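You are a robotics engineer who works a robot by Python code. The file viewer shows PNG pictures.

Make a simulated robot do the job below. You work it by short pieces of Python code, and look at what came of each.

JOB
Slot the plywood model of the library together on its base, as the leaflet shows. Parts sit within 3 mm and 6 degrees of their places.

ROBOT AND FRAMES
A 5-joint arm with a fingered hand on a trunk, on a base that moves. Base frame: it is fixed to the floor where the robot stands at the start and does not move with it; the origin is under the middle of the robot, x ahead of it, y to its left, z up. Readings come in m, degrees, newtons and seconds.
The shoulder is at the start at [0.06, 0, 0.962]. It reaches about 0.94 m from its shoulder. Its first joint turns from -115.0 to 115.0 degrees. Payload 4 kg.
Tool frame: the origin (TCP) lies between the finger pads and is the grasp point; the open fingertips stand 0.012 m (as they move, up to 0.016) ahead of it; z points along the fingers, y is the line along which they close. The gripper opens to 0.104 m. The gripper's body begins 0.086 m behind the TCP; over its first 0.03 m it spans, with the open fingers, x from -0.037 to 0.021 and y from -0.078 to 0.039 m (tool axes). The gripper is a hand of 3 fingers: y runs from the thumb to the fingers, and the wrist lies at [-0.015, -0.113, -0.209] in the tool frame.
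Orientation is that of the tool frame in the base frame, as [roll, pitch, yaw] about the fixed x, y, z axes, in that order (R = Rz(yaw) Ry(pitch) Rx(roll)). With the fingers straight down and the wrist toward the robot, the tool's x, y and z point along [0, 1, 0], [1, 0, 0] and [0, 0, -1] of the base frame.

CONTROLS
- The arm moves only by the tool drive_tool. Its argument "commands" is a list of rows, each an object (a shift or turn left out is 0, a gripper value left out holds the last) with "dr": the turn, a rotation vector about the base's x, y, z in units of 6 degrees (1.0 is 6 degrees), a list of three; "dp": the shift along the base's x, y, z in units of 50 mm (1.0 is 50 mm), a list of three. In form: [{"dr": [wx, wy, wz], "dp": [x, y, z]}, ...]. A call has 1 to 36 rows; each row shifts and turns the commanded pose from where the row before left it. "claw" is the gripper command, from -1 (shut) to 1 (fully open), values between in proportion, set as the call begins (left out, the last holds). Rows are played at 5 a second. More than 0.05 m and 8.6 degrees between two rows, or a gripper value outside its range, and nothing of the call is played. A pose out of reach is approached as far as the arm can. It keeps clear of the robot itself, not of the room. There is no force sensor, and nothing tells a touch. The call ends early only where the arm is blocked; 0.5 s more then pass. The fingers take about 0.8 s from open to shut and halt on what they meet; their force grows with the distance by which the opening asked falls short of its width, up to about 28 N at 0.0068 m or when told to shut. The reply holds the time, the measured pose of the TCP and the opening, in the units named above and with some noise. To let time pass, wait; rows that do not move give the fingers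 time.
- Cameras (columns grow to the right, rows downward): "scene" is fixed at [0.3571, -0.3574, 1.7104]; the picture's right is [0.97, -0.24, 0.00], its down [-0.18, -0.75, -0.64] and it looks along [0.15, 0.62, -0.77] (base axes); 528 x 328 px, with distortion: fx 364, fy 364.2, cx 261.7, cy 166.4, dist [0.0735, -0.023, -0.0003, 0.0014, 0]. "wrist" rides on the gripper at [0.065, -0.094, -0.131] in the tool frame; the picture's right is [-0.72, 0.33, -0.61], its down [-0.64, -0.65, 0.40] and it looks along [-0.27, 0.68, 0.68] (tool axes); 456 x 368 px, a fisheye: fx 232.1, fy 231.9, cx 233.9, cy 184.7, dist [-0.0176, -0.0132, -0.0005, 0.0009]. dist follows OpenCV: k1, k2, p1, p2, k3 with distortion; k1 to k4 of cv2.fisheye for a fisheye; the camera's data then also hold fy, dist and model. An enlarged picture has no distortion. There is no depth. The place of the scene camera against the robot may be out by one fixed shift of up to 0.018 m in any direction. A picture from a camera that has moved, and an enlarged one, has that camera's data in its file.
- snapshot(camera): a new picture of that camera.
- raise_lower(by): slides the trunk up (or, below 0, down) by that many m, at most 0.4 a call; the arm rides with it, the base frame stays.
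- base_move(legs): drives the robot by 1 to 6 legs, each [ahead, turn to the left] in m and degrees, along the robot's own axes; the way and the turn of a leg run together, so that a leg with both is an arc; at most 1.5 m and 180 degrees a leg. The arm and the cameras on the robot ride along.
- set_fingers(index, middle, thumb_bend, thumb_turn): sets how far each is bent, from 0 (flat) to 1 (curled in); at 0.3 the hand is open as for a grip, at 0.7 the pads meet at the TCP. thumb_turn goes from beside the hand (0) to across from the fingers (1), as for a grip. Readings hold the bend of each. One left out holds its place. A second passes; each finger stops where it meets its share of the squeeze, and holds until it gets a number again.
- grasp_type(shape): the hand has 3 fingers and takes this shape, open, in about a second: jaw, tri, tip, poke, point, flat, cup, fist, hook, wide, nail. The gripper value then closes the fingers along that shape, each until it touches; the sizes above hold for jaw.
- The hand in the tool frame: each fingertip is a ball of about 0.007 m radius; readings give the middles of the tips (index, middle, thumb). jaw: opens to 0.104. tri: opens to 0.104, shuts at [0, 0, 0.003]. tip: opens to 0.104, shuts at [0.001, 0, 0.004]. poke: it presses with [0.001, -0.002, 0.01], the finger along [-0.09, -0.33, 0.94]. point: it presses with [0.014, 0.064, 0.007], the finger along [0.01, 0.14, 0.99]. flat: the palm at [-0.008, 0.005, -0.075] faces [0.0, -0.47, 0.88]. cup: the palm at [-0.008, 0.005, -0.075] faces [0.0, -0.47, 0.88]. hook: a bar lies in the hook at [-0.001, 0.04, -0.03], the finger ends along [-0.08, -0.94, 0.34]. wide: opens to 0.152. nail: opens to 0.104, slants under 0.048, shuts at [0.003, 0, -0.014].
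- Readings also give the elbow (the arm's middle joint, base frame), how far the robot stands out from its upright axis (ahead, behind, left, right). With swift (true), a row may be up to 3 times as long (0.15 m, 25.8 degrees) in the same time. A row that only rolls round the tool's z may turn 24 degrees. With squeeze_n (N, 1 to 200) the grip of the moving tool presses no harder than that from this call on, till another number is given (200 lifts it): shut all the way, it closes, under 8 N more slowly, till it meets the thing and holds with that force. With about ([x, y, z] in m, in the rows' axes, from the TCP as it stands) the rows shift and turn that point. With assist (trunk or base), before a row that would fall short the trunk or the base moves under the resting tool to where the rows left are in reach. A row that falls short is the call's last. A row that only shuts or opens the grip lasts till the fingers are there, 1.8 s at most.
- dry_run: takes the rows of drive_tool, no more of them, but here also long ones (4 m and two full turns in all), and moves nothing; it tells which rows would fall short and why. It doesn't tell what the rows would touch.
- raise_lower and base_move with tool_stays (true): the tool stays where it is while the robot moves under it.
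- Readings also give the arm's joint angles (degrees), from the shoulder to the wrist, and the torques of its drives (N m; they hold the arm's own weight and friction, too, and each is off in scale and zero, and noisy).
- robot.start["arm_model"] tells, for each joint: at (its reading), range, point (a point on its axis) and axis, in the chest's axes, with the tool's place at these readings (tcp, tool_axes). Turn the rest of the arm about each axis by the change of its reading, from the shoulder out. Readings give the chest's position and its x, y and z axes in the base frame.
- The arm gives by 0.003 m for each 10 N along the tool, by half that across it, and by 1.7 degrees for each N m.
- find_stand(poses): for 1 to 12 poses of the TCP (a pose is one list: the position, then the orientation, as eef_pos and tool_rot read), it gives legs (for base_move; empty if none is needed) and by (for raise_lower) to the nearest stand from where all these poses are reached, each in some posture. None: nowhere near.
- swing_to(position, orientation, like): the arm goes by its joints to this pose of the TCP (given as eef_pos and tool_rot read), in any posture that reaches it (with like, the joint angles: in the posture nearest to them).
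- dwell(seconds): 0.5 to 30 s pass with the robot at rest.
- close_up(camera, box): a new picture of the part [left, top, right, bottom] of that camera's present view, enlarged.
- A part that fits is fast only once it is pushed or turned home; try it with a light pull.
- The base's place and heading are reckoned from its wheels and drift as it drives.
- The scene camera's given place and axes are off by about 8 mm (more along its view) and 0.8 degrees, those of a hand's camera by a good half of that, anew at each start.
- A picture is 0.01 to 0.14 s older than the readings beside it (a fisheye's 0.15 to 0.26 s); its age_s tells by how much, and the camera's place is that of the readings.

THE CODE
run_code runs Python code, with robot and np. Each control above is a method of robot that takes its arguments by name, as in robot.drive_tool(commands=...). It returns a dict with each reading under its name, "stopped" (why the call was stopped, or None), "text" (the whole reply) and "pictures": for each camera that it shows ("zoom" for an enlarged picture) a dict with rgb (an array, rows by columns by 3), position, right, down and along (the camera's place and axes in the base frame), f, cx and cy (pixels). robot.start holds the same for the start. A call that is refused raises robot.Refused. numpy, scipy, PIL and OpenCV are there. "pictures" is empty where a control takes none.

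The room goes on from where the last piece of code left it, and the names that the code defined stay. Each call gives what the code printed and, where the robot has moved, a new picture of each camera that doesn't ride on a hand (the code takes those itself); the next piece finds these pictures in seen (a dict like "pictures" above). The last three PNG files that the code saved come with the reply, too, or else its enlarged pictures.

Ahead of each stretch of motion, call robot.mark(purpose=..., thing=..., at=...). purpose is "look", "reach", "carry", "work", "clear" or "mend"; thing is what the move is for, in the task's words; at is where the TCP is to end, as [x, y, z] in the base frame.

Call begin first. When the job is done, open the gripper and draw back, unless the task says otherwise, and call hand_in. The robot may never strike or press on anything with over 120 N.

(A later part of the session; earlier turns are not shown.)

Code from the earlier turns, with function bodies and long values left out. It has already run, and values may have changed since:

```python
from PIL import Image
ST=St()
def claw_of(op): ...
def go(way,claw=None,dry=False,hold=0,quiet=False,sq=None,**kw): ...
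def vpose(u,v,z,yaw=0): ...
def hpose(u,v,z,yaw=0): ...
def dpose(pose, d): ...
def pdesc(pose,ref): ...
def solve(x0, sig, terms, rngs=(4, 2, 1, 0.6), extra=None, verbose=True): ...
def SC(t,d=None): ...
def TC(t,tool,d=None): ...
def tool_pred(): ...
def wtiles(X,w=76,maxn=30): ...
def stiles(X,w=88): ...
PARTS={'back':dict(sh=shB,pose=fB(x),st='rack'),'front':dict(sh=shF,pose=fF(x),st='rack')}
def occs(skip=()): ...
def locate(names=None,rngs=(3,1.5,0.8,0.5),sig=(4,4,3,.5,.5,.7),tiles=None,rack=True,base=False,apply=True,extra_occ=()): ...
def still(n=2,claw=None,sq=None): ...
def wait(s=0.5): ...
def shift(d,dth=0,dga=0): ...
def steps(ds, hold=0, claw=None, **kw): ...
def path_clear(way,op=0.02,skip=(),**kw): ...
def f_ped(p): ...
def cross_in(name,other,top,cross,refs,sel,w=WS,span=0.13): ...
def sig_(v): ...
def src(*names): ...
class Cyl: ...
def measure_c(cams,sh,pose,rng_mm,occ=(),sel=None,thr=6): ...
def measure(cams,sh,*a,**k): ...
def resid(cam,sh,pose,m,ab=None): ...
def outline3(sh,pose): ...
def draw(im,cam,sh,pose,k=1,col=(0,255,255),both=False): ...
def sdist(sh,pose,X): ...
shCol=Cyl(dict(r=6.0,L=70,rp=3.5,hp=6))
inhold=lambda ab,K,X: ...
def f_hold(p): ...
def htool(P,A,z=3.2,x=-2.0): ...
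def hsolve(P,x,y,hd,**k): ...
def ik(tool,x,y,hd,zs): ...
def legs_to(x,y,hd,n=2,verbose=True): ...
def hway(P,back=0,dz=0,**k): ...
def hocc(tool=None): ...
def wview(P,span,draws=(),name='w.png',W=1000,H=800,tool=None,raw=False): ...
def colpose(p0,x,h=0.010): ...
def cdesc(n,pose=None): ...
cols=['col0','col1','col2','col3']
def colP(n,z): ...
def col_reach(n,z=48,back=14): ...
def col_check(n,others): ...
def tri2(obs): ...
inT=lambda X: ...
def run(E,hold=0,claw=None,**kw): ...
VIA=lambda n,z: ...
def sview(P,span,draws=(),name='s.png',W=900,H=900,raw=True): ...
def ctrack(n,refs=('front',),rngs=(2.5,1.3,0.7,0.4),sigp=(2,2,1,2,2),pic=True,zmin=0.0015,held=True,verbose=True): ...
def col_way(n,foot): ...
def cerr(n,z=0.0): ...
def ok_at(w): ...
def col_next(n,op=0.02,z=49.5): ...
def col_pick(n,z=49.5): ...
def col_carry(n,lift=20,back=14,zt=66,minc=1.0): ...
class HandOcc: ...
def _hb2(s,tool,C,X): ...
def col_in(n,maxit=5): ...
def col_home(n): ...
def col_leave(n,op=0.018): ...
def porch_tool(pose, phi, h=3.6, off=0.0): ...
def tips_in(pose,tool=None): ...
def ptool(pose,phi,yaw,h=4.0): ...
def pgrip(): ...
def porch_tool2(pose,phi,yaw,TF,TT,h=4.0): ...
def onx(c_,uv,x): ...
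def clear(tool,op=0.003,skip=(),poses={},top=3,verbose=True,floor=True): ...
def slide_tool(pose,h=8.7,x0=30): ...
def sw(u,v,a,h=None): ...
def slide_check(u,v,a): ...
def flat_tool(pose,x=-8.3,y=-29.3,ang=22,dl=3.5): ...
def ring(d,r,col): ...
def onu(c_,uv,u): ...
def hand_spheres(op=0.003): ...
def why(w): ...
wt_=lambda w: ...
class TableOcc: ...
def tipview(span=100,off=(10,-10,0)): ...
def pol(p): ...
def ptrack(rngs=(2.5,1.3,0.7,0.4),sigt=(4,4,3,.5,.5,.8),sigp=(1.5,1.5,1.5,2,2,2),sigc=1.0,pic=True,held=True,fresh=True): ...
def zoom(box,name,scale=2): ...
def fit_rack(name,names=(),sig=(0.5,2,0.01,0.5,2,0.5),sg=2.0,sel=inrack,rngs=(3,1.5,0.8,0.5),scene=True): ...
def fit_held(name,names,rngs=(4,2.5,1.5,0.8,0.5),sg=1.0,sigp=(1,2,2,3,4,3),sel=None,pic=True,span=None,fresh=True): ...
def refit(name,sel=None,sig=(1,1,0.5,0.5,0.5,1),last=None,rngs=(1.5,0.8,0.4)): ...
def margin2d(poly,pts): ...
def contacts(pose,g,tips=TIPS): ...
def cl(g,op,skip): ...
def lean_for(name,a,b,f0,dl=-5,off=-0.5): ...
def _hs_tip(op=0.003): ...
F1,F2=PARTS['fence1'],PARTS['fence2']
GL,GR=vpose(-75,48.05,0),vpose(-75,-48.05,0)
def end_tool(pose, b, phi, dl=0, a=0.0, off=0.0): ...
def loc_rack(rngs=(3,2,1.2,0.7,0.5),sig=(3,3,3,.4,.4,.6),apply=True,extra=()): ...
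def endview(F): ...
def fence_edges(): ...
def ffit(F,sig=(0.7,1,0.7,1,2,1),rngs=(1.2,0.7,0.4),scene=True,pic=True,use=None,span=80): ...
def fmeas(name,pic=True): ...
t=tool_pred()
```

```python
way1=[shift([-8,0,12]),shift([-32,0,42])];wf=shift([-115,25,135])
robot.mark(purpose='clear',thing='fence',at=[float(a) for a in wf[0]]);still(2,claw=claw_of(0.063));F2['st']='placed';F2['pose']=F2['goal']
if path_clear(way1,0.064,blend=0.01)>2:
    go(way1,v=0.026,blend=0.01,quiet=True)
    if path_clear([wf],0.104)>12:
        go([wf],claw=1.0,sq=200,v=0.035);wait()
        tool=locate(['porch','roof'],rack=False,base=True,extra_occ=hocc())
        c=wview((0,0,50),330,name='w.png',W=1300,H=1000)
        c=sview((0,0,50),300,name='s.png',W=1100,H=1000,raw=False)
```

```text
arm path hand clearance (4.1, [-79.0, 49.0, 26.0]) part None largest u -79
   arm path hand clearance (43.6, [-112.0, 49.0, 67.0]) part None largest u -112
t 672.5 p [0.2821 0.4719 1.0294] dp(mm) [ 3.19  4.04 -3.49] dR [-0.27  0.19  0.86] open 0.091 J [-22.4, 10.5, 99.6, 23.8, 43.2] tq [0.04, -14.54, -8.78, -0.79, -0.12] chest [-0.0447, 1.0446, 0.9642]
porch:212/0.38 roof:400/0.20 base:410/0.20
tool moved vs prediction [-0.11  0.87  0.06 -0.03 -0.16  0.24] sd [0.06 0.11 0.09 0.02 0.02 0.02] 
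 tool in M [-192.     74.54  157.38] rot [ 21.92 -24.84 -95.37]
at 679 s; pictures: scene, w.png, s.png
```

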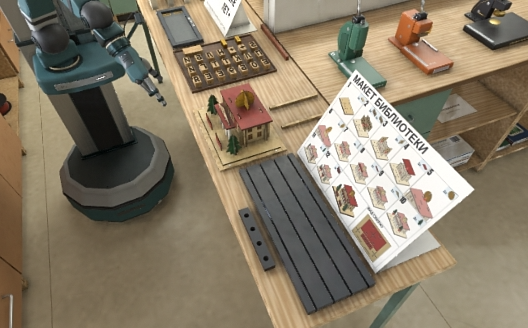

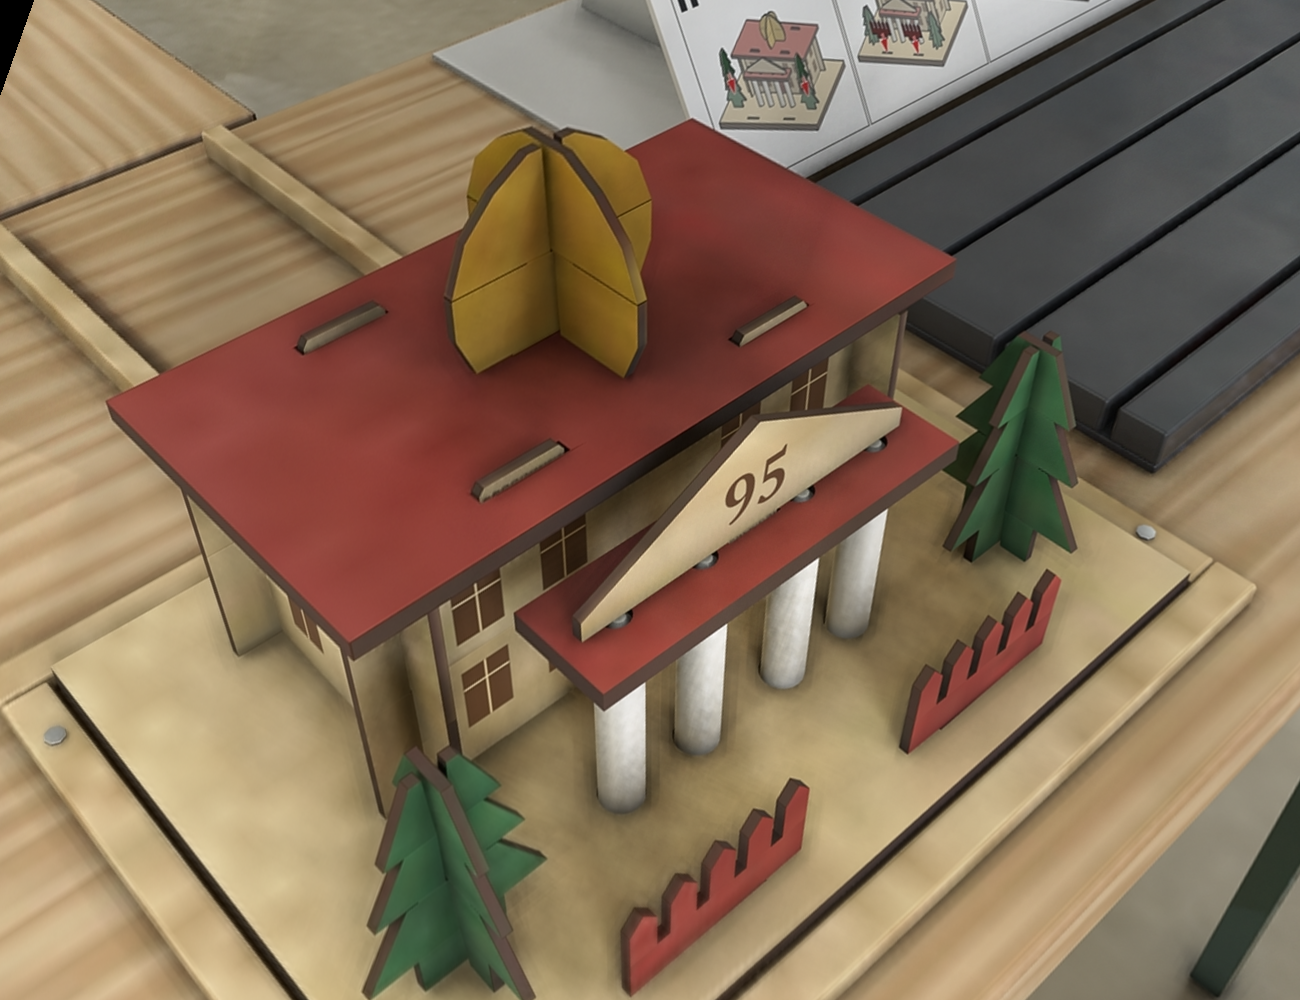

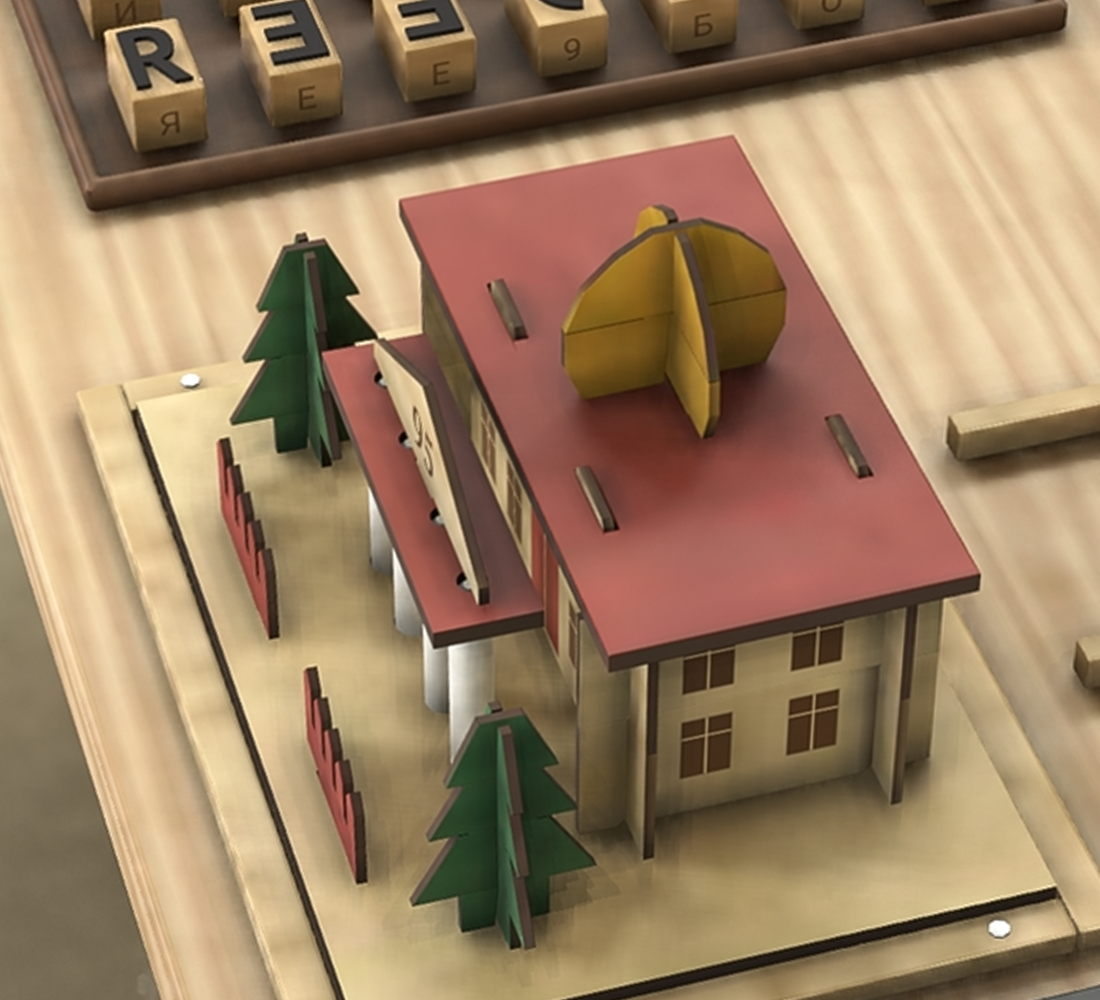

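```python
tool=tool_pred()
NOM=dict(ped=vpose(-35,0,67.2),porch=hpose(-35,0,64.2),treeA1=vpose(-43,98.05,0),treeA2=vpose(-43,-98.05,0),treeB1=vpose(-43,98.05,0,-90),treeB2=vpose(-43,-98.05,0,-90),fence1=GR,fence2=GL)
allX=np.vstack([outline3(PARTS[n]['sh'],PARTS[n]['pose']) for n in PARTS]);wt=wtiles(allX,w=76,maxn=24);stl=stiles(allX);HO=hocc()
for n in ['front','back','sideL','sideR','roof','domeA','domeB','porch','ped','treeA1','treeA2','treeB1','treeB2','fence1','fence2']:
    Pp=PARTS[n];ps=Pp['pose'];pp=lambda x:dpose(ps,x);oc=occs([n])+HO;zmin={'ped':0.0685,'domeA':0.0865,'domeB':0.0865}.get(n,0.001);sel=lambda ab,K,X:X[:,2]>zmin
    T=[dict(name='w',tiles=wt,cam=lambda x,t:TC(t,tool),sh=Pp['sh'],pose=pp,sel=sel,occ=oc,thr=4),dict(name='s',tiles=stl,cam=lambda x,t:SC(t),sh=Pp['sh'],pose=pp,sel=sel,occ=oc,thr=4)]
    x,sd=solve(np.zeros(6),[1,1,1,1.5,1.5,1.5],T,rngs=(2,1.2,0.7,0.4),verbose=False)
    print(n.ljust(7),pdesc(pp(x),NOM.get(n,Pp['goal'])),'pts',[len(t['m']['i']) for t in T])
for n in cols:
    pp=lambda x:colpose(PARTS[n]['goal'],x,0.004);sel=lambda ab,K,X:(X[:,2]>0.002)&(X[:,2]<0.059);oc=occs([n])+HO
    T=[dict(tiles=wt,cam=lambda x,t:TC(t,tool),sh=shCol,pose=pp,sel=sel,occ=oc,thr=4),dict(tiles=stl,cam=lambda x,t:SC(t),sh=shCol,pose=pp,sel=sel,occ=oc,thr=4)]
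    x,sd=solve(np.zeros(5),[.5,.5,.1,1.5,1.5],T,rngs=(2,1.2,0.7,0.4),verbose=False);print(n,x.round(2))
now=robot.snapshot(camera='scene')['pictures']['scene']['rgb'];st0=robot.start['pictures']['scene']['rgb']
Image.fromarray(np.vstack([st0,now])).resize((1056,1312),Image.LANCZOS).save('a.png')
z=zoom('scene',345,200,60);Image.fromarray(z['rgb']).rotate(48,Image.BICUBIC,expand=True).resize((1100,1100)).save('b.png')
print(ST.r['opening'],ST.r['bend'])
```

```text
front   [-0.17 -0.15 -0.26  0.08  0.14 -0.1 ] pts [188, 202]
back    [-0.04  0.1  -0.14  0.17  0.09 -0.05] pts [53, 65]
sideL   [ 0.43 -0.04 -0.54  0.02 -0.    0.15] pts [64, 0]
sideR   [-0.21  0.   -0.1   0.07 -0.03 -0.11] pts [19, 185]
roof    [-0.02 -0.2  -0.56  0.14  0.    0.57] pts [401, 450]
domeA   [ 0.22  0.19 -0.75 -0.04 -1.27  0.13] pts [134, 106]
domeB   [-0.51  0.4  -0.75  0.07 -0.75  0.62] pts [113, 122]
porch   [ 0.92 -0.27  0.42  0.22  0.12 -0.2 ] pts [231, 196]
ped     [1.29 0.03 0.41 0.26 0.23 0.02] pts [123, 122]
treeA1  [ 0.32 -0.91 -0.4   0.23  0.06  1.15] pts [209, 76]
treeA2  [-0.01  0.25 -0.11  0.29  0.01  0.8 ] pts [108, 94]
treeB1  [-0.02 -1.69  0.2  -0.87 -0.14 -0.55] pts [126, 160]
treeB2  [ 0.04 -1.22  0.02 -1.46  0.04  0.23] pts [185, 213]
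fence1  [ 0.27 -0.55 -0.12  0.13 -0.04 -0.92] pts [208, 175]
fence2  [ 0.22 -0.2  -0.17  0.23 -0.04  0.33] pts [208, 143]
col0 [ 0.2  -0.39 -0.    0.48  0.22]
col1 [-0.13 -0.37 -0.    0.65  0.12]
col2 [-0.1 -0.4 -0.   0.5 -0. ]
col3 [ 0.04 -0.54 -0.    0.72  0.3 ]
0.091 [0.32, 0.93, 0.34, 0.97]
at 686 s; pictures: a.png, b.png
```

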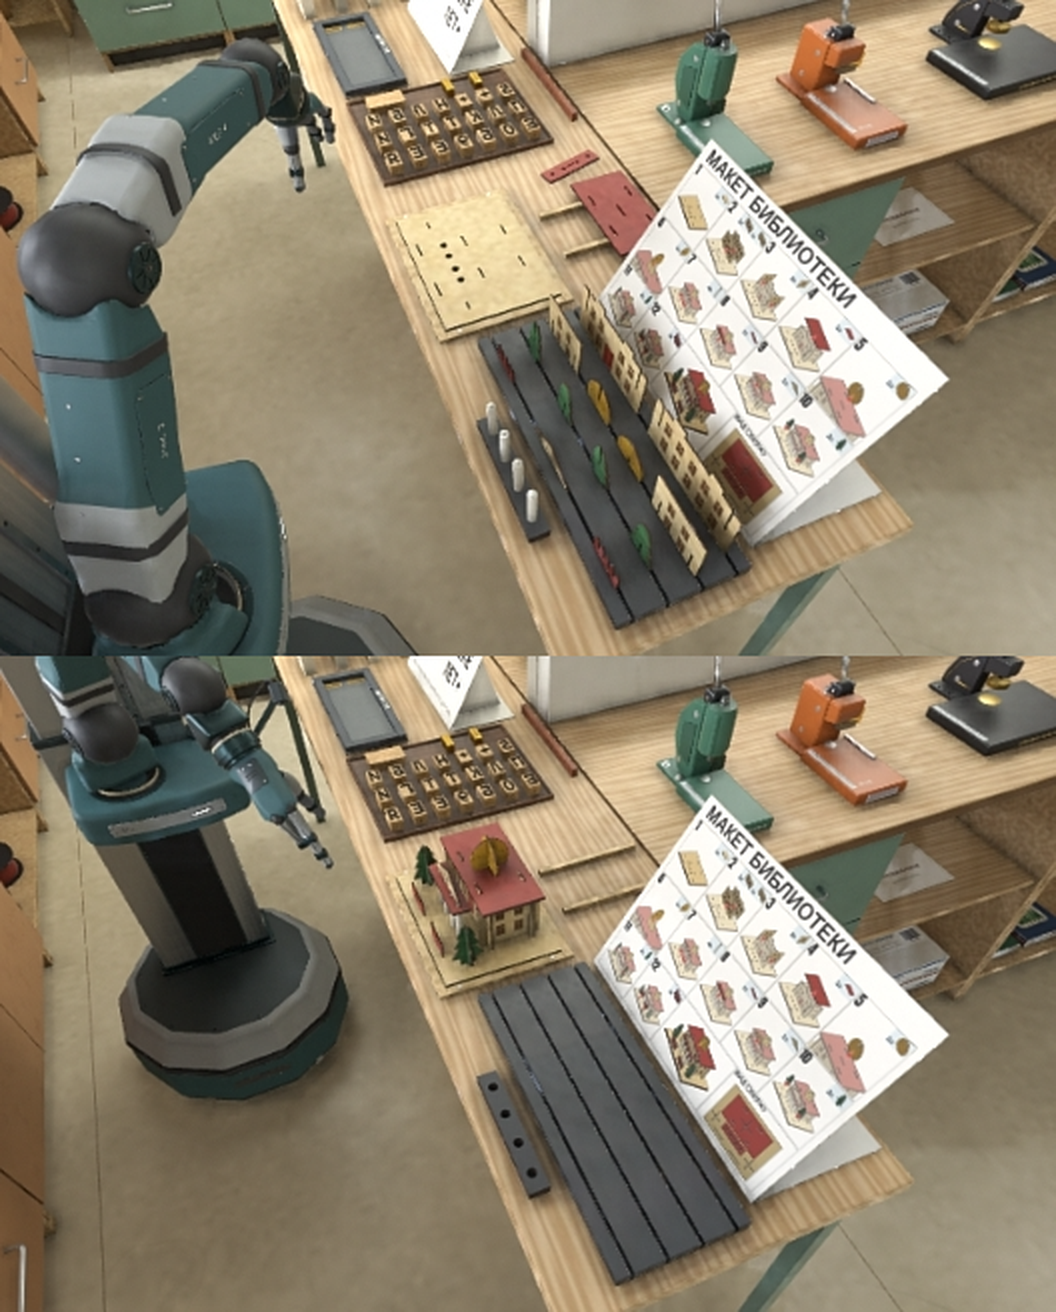

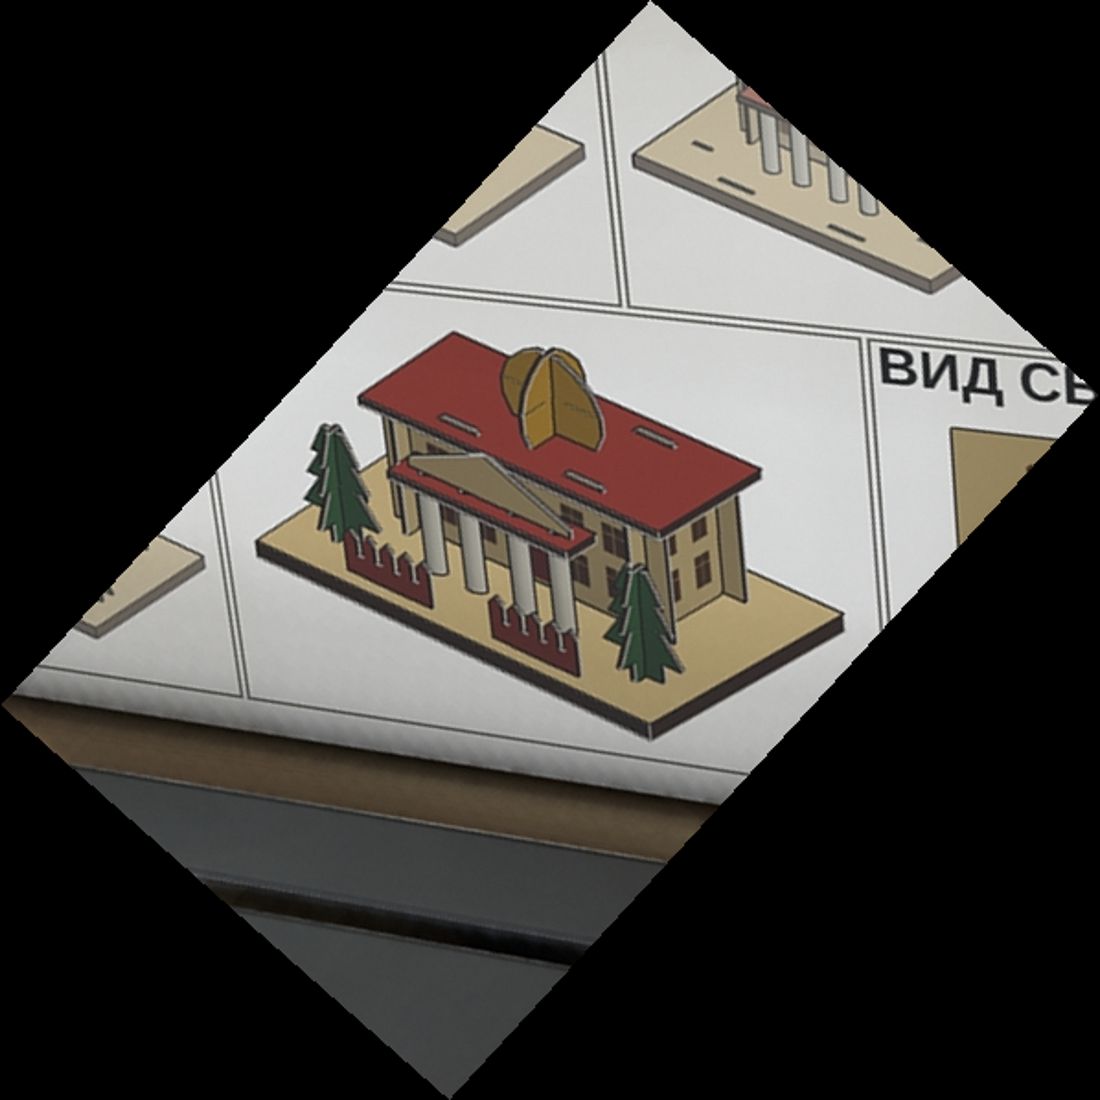

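Request:
hand_in()

```text
Handed in.
```

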